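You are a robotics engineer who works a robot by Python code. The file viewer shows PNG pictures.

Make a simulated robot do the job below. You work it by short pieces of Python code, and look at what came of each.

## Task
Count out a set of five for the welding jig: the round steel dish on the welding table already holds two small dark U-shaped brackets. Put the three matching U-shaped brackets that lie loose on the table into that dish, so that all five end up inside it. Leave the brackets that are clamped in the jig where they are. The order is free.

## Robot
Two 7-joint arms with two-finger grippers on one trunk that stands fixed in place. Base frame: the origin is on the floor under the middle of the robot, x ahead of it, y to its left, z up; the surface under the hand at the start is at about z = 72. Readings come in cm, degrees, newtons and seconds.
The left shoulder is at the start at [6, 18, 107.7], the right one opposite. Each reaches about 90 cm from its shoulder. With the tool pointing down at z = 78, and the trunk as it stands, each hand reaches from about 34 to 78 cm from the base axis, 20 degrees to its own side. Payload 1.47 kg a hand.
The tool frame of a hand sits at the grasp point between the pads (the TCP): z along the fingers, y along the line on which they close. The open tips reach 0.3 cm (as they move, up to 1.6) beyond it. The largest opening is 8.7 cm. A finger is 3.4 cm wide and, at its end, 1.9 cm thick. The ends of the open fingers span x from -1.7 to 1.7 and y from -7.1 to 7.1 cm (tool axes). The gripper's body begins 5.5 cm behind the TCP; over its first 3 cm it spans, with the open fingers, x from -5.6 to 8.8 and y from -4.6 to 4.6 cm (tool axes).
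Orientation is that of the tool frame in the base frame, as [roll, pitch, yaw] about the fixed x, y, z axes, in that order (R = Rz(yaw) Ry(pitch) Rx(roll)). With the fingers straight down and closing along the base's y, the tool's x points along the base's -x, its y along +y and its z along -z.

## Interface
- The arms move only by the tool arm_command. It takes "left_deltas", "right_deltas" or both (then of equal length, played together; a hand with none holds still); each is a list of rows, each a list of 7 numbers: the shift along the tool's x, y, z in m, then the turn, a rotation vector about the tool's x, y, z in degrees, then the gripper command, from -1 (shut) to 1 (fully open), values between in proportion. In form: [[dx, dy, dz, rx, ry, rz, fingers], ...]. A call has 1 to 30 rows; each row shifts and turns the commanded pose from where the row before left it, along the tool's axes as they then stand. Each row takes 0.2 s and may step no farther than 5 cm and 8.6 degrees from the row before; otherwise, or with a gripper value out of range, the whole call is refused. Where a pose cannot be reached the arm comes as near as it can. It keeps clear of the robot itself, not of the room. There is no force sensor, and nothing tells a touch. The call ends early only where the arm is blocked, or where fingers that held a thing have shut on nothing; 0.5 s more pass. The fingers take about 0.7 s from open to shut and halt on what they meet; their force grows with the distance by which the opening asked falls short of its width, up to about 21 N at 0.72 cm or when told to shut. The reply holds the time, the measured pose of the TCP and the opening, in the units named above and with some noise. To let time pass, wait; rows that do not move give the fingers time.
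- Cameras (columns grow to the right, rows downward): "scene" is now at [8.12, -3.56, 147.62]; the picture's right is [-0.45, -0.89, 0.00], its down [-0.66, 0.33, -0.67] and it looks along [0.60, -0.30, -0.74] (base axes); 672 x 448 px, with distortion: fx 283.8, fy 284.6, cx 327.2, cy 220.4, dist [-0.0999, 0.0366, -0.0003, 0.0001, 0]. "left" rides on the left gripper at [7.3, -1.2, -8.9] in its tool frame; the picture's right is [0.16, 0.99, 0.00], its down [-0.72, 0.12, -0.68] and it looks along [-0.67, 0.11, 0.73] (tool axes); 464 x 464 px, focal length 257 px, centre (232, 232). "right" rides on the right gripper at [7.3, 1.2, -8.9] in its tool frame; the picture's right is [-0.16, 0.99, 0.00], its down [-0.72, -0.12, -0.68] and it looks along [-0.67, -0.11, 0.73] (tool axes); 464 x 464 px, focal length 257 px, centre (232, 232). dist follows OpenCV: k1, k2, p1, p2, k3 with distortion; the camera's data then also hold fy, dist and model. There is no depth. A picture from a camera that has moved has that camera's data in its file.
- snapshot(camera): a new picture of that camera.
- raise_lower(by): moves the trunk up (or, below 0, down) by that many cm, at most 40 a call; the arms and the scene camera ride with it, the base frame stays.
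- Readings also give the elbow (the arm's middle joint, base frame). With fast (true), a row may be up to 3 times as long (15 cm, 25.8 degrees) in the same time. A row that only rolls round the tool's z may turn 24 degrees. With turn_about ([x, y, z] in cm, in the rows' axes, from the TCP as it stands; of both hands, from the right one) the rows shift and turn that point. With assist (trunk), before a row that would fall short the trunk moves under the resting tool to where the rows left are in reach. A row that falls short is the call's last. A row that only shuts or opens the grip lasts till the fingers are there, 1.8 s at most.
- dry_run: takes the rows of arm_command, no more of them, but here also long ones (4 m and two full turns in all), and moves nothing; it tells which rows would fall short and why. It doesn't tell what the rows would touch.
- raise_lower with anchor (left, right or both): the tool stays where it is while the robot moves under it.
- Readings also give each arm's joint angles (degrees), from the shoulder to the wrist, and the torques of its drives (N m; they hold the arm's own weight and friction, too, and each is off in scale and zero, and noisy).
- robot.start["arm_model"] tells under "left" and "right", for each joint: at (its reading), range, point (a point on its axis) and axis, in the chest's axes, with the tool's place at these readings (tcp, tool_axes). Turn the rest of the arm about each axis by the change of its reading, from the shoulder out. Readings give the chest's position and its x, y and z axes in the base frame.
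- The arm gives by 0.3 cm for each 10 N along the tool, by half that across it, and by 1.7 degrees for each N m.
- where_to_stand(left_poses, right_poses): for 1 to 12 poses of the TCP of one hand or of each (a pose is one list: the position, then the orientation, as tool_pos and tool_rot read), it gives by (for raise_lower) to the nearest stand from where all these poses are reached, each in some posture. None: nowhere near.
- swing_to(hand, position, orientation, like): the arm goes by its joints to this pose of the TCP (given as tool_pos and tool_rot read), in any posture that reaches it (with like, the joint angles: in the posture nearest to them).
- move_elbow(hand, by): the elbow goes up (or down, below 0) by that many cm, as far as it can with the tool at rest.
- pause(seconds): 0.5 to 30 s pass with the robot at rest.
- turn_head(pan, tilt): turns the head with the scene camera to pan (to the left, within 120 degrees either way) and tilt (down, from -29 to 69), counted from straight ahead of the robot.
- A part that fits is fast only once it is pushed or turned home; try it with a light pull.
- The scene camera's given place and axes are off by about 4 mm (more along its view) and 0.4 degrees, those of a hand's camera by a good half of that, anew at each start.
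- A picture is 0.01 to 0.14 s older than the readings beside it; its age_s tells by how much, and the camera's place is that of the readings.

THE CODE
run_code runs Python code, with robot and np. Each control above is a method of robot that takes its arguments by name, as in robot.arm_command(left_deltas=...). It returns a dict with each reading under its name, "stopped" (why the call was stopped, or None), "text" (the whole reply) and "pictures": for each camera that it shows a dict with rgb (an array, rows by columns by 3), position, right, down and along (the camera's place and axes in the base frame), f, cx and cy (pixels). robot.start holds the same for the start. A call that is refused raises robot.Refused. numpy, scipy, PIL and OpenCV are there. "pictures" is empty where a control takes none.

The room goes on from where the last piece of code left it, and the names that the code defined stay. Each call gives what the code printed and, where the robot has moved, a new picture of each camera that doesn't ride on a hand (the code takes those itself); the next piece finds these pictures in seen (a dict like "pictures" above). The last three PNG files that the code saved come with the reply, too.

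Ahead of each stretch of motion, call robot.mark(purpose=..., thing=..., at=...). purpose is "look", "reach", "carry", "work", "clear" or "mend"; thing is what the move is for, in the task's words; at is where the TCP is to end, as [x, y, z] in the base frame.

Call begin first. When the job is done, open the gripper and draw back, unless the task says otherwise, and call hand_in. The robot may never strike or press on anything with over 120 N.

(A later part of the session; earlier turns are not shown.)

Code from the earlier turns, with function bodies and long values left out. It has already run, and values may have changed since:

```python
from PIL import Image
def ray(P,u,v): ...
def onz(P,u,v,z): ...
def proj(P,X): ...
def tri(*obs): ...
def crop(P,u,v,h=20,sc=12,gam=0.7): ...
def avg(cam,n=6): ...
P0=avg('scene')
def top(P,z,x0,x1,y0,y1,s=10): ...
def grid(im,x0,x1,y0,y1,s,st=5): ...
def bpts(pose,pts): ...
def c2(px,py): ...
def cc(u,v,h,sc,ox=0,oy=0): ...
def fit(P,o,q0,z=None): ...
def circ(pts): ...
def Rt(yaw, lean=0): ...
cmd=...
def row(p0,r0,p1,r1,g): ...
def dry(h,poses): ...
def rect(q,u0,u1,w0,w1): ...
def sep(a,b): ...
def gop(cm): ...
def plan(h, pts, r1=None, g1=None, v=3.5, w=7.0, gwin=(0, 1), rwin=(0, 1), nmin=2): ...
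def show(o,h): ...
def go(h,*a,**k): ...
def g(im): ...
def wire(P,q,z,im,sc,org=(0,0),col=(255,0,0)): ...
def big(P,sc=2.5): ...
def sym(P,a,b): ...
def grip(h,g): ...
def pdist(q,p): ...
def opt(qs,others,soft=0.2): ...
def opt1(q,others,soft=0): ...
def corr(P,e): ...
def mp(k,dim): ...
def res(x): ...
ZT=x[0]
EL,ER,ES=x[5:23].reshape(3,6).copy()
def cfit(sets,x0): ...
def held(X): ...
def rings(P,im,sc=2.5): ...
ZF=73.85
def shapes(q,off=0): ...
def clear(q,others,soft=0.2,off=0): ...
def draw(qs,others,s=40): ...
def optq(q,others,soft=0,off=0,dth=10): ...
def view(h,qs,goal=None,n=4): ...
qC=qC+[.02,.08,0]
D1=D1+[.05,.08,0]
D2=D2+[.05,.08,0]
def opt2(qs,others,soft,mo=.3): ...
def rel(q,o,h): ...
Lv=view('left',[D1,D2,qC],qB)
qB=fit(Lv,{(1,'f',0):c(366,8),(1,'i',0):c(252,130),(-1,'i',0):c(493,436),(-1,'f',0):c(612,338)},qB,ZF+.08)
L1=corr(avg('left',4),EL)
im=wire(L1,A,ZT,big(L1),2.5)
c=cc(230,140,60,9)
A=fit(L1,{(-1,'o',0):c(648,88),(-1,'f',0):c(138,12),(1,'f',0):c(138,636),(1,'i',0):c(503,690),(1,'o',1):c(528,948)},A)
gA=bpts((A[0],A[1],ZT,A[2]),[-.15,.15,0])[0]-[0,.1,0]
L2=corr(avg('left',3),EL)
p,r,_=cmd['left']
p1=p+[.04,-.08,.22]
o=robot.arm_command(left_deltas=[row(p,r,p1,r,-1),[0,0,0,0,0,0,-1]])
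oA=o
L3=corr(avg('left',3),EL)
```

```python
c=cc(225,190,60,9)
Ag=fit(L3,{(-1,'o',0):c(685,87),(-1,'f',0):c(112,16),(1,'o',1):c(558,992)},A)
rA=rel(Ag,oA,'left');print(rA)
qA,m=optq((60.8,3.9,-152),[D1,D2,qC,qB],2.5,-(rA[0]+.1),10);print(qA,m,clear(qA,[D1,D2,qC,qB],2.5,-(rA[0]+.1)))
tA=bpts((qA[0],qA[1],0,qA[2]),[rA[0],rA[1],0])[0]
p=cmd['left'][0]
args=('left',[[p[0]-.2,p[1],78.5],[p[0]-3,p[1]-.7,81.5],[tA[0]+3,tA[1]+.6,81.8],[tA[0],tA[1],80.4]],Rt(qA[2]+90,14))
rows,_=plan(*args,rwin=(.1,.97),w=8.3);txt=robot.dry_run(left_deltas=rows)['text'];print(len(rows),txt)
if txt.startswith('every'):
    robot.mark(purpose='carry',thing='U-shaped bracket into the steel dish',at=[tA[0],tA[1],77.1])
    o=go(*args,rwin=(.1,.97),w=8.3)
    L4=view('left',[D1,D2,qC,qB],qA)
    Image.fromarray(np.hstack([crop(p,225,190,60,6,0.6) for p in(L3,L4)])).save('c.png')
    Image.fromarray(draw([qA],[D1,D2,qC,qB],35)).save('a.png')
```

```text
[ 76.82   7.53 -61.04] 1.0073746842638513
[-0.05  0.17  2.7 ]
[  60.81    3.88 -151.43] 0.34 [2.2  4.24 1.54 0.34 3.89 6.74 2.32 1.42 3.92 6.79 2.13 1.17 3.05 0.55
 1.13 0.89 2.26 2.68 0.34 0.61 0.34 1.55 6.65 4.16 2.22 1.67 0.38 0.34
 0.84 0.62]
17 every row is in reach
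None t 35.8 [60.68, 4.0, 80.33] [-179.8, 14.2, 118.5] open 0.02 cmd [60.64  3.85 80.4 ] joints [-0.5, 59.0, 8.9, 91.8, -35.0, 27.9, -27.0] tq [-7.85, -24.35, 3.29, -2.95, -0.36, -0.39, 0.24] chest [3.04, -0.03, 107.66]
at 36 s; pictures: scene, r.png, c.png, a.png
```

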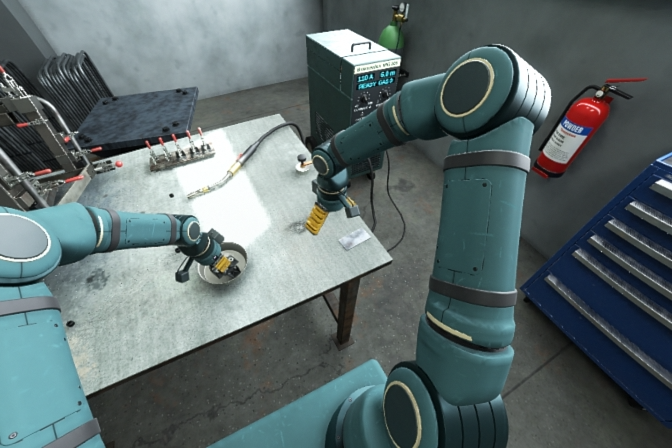

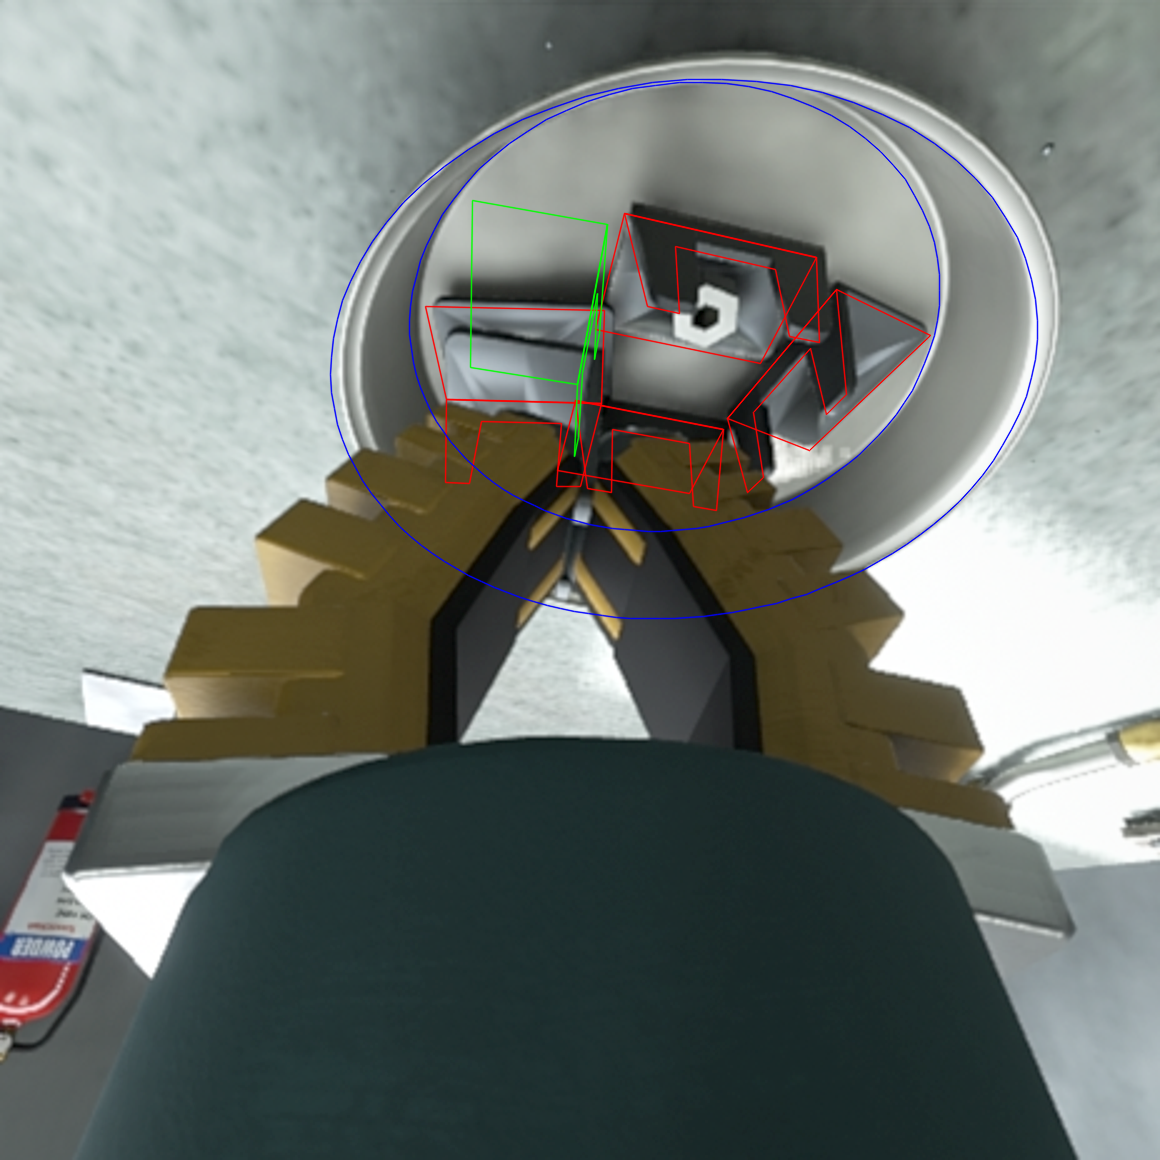

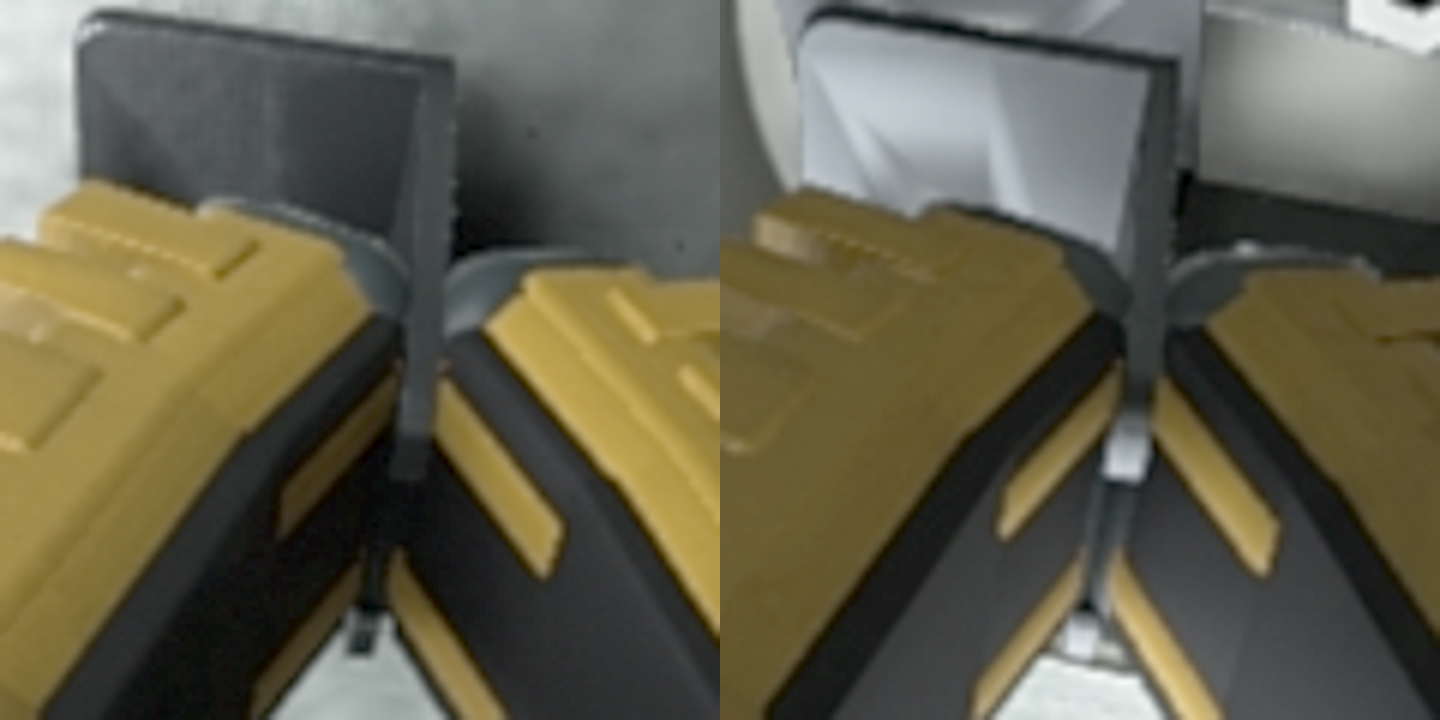

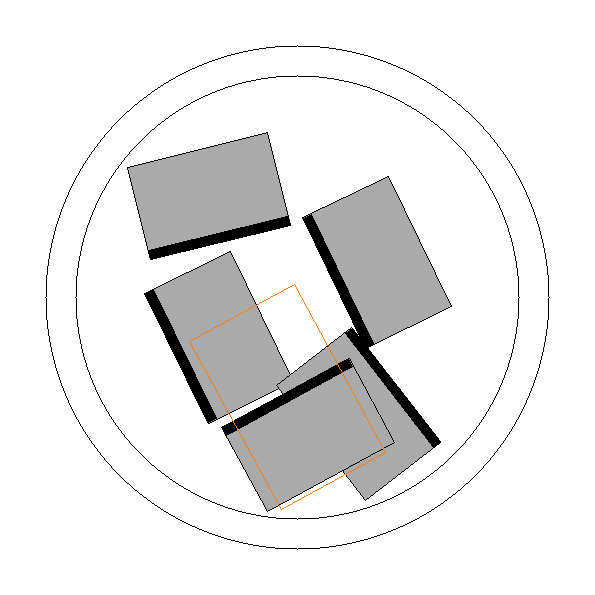

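```python
t=tA+[.05,.14,0]
robot.mark(purpose='carry',thing='U-shaped bracket into the steel dish',at=[t[0],t[1],77.15])
o=go('left',[[t[0],t[1],79.4],[t[0],t[1],77.15]],v=1.1)
L5=view('left',[D1,D2,qC,qB],qA)
Image.fromarray(np.hstack([crop(p,225,190,80,4,0.6) for p in(L4,L5)])).save('c.png')
```

```text
None t 37.0 [60.44, 4.12, 76.95] [-179.7, 14.2, 118.6] open 0.02 cmd [60.69  3.99 77.15] joints [-0.1, 62.5, 7.5, 90.7, -35.9, 25.0, -26.9] tq [-7.85, -23.44, 3.56, -2.98, -0.21, -0.33, 0.25] chest [3.05, -0.02, 107.66]
at 37 s; pictures: scene, r.png, c.png
```

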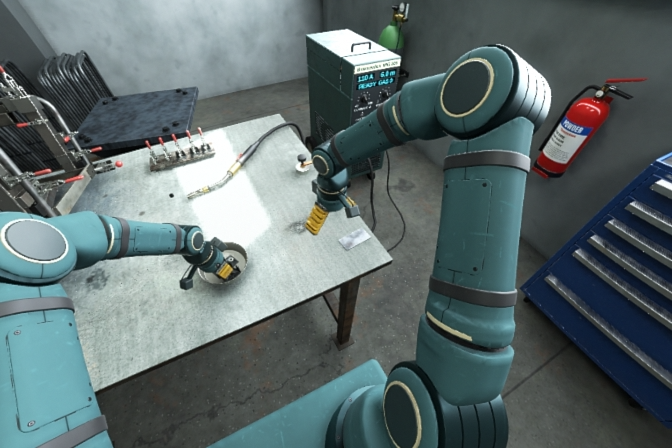

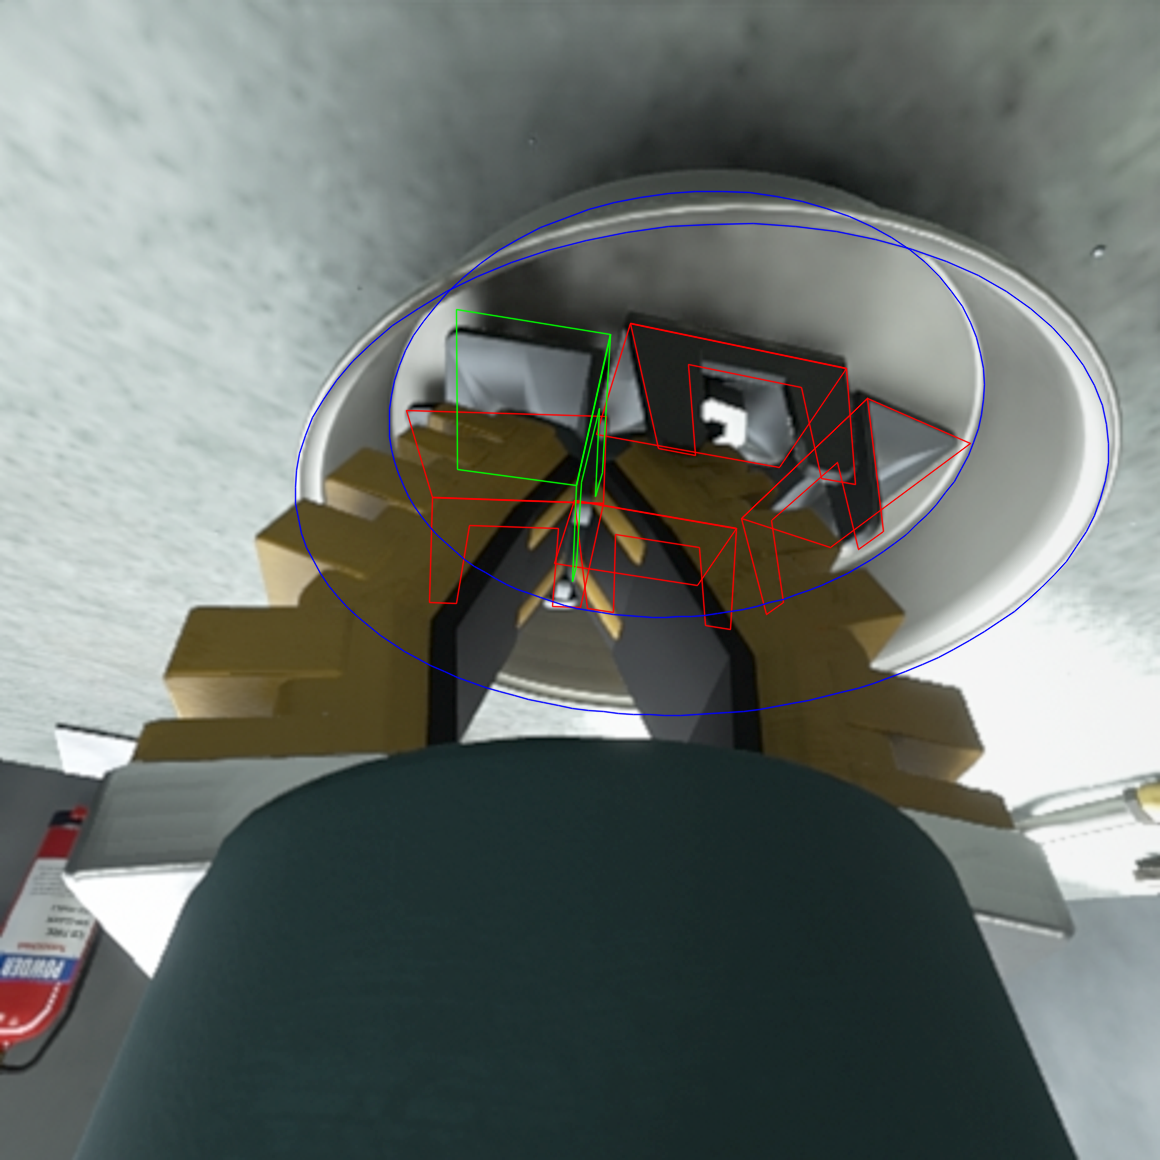

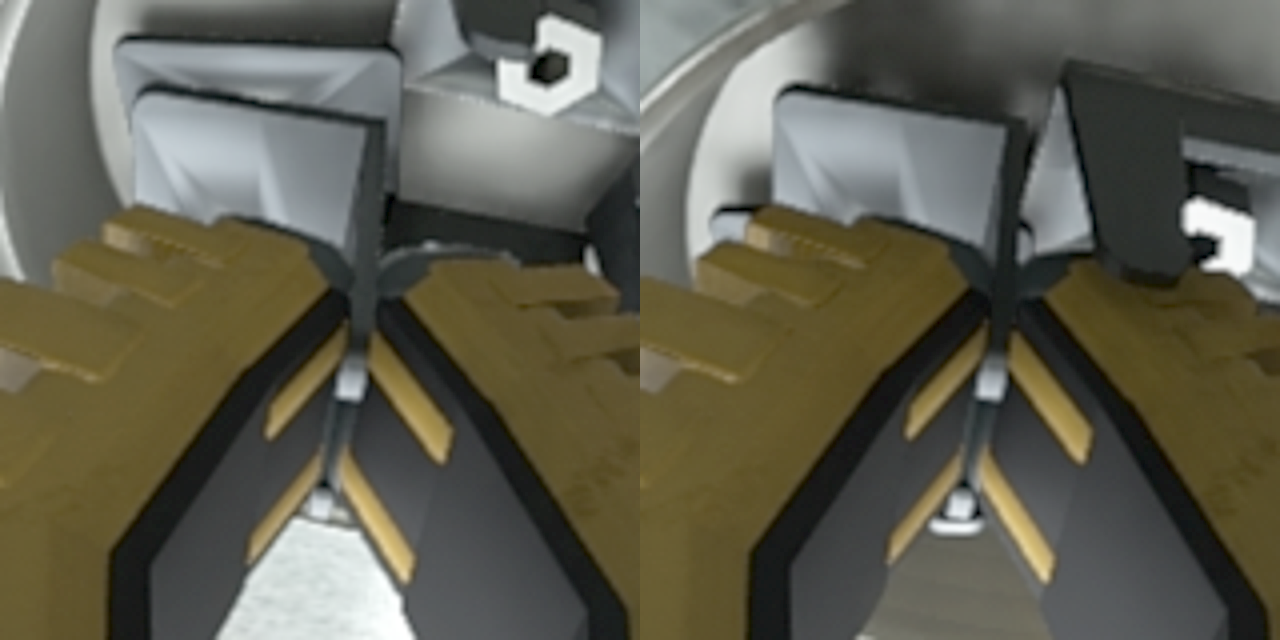

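```python
robot.mark(purpose='clear',thing='U-shaped bracket in the steel dish',at=[57,16,93])
o=grip('left',gop(1.25))
L6=corr(avg('left',3),EL)
Image.fromarray(np.hstack([crop(p,235,185,100,4,0.6) for p in(L5,L6)])).save('c.png')
```

```text
None t 37.8 [60.45, 4.09, 76.95] [-179.7, 14.2, 118.6] open 1.53 cmd [60.69  3.99 77.15] joints [-0.2, 62.5, 7.5, 90.6, -35.9, 25.1, -26.9] tq [-7.87, -24.36, 3.2, -2.51, -0.26, -0.37, 0.24] chest [3.04, -0.02, 107.66]
at 38 s; pictures: scene, c.png
```

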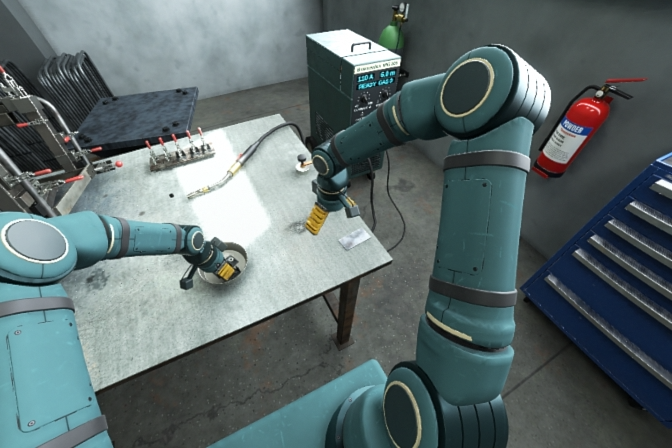

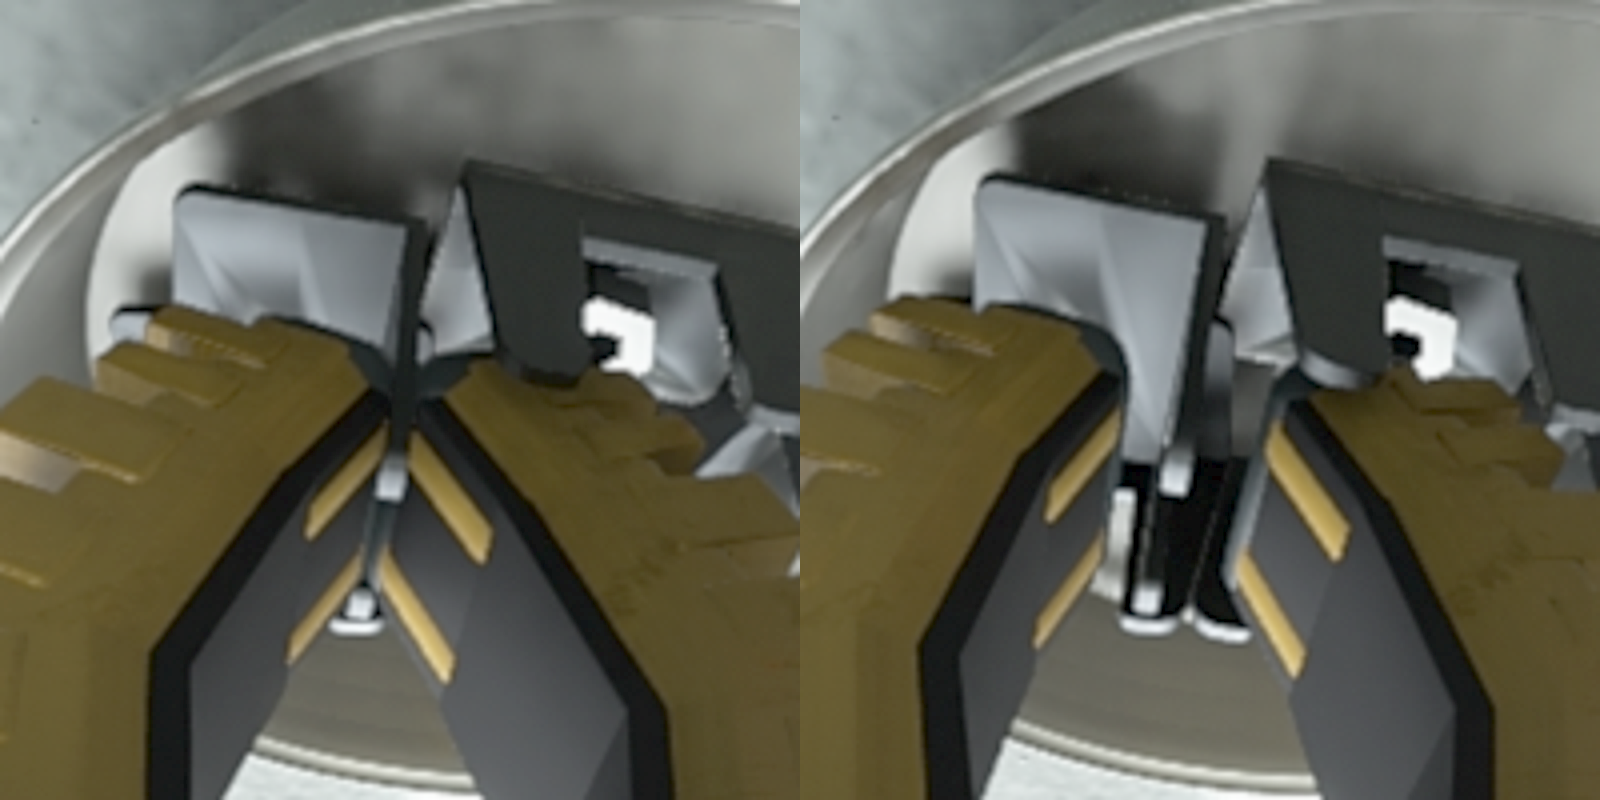

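```python
p=cmd['left'][0]
robot.mark(purpose='clear',thing='U-shaped bracket in the steel dish',at=[57,15,93])
o=go('left',[[p[0],p[1],80],[p[0]-.6,p[1]+1.5,84],[57,15,93]],Rt(-45,5),1.0,gwin=(.5,1),rwin=(.3,1),v=3)
L7=corr(avg('left',4),EL);P9=corr(avg('scene',4),ES)
Image.fromarray(big(L7,2)).save('l.png')
Image.fromarray(np.vstack([np.hstack([crop(P0,222,258,35,8),crop(P9,222,258,35,8)]),np.hstack([crop(P0,182,150,40,7),crop(P9,182,150,40,7)])])).save('b.png')
```

```text
None t 40.2 [56.75, 14.92, 92.95] [-179.9, 5.2, 135.1] open 8.74 cmd [57. 15. 93.] joints [-0.3, 37.4, 4.4, 102.2, -29.5, 41.7, -19.3] tq [-7.04, -20.13, 2.71, -4.19, -0.41, -0.15, 0.2] chest [3.05, -0.03, 107.66]
at 40 s; pictures: scene, l.png, b.png
```

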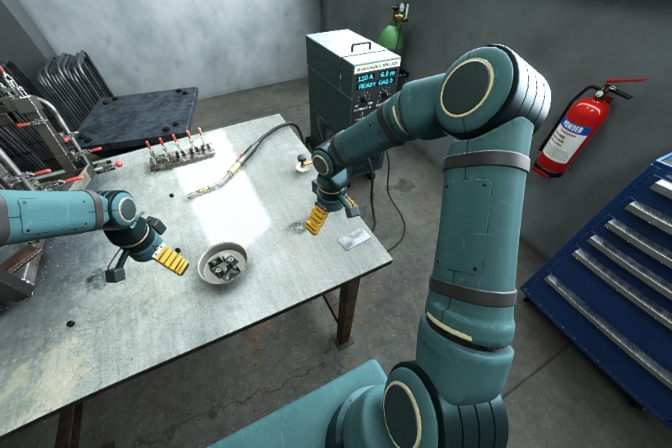

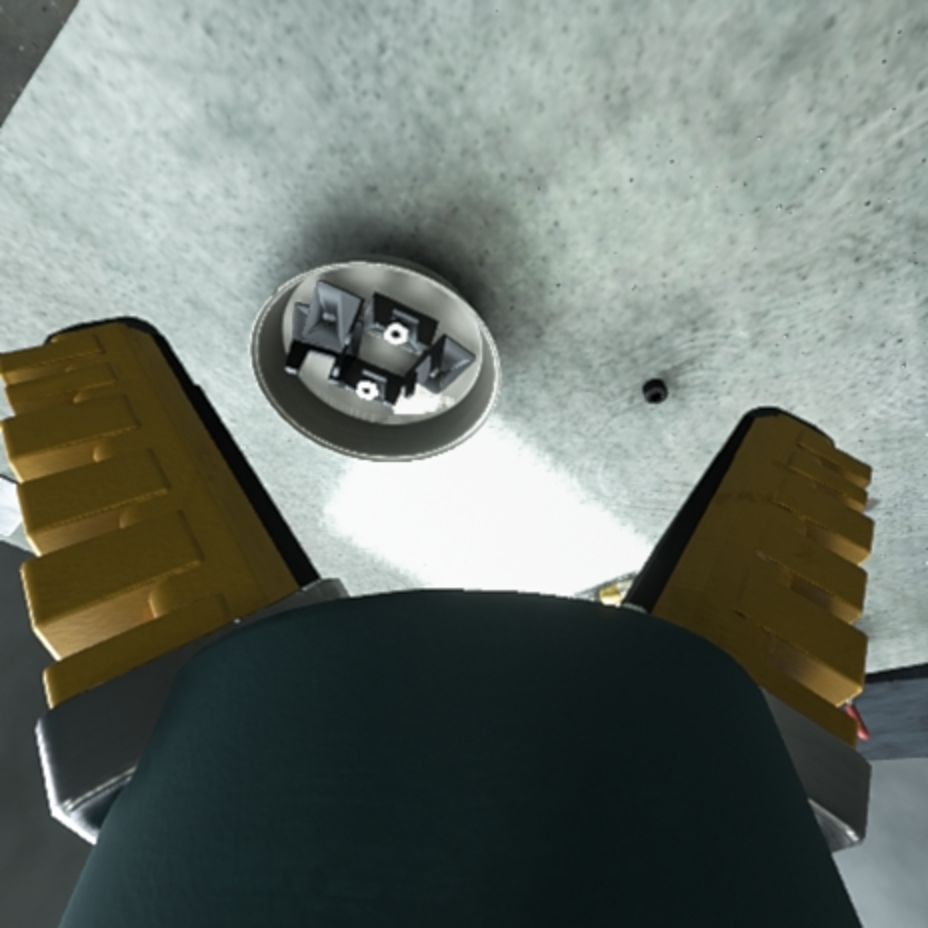

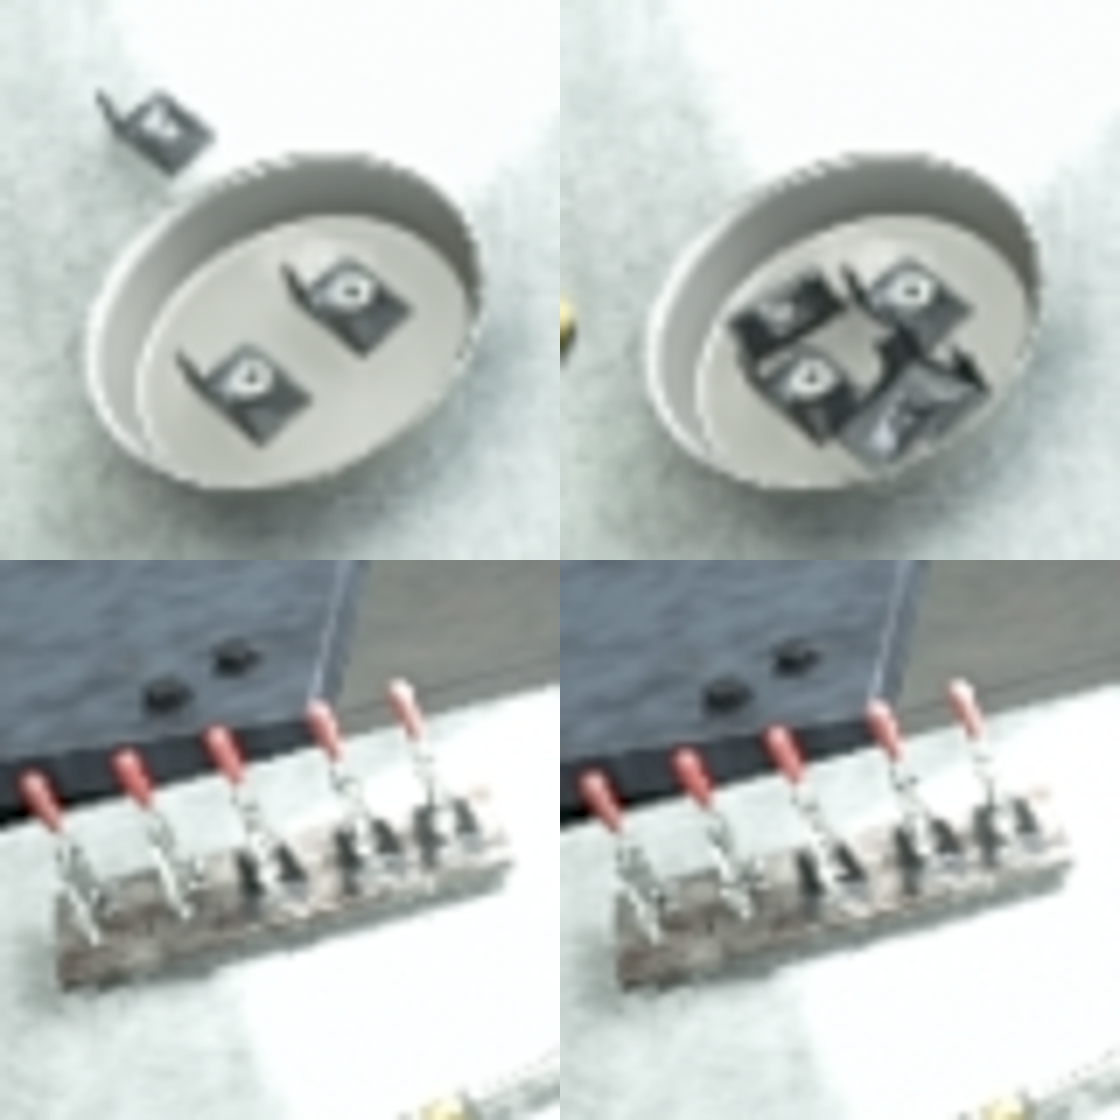

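Request:
hand_in()

```text
Handed in.
```

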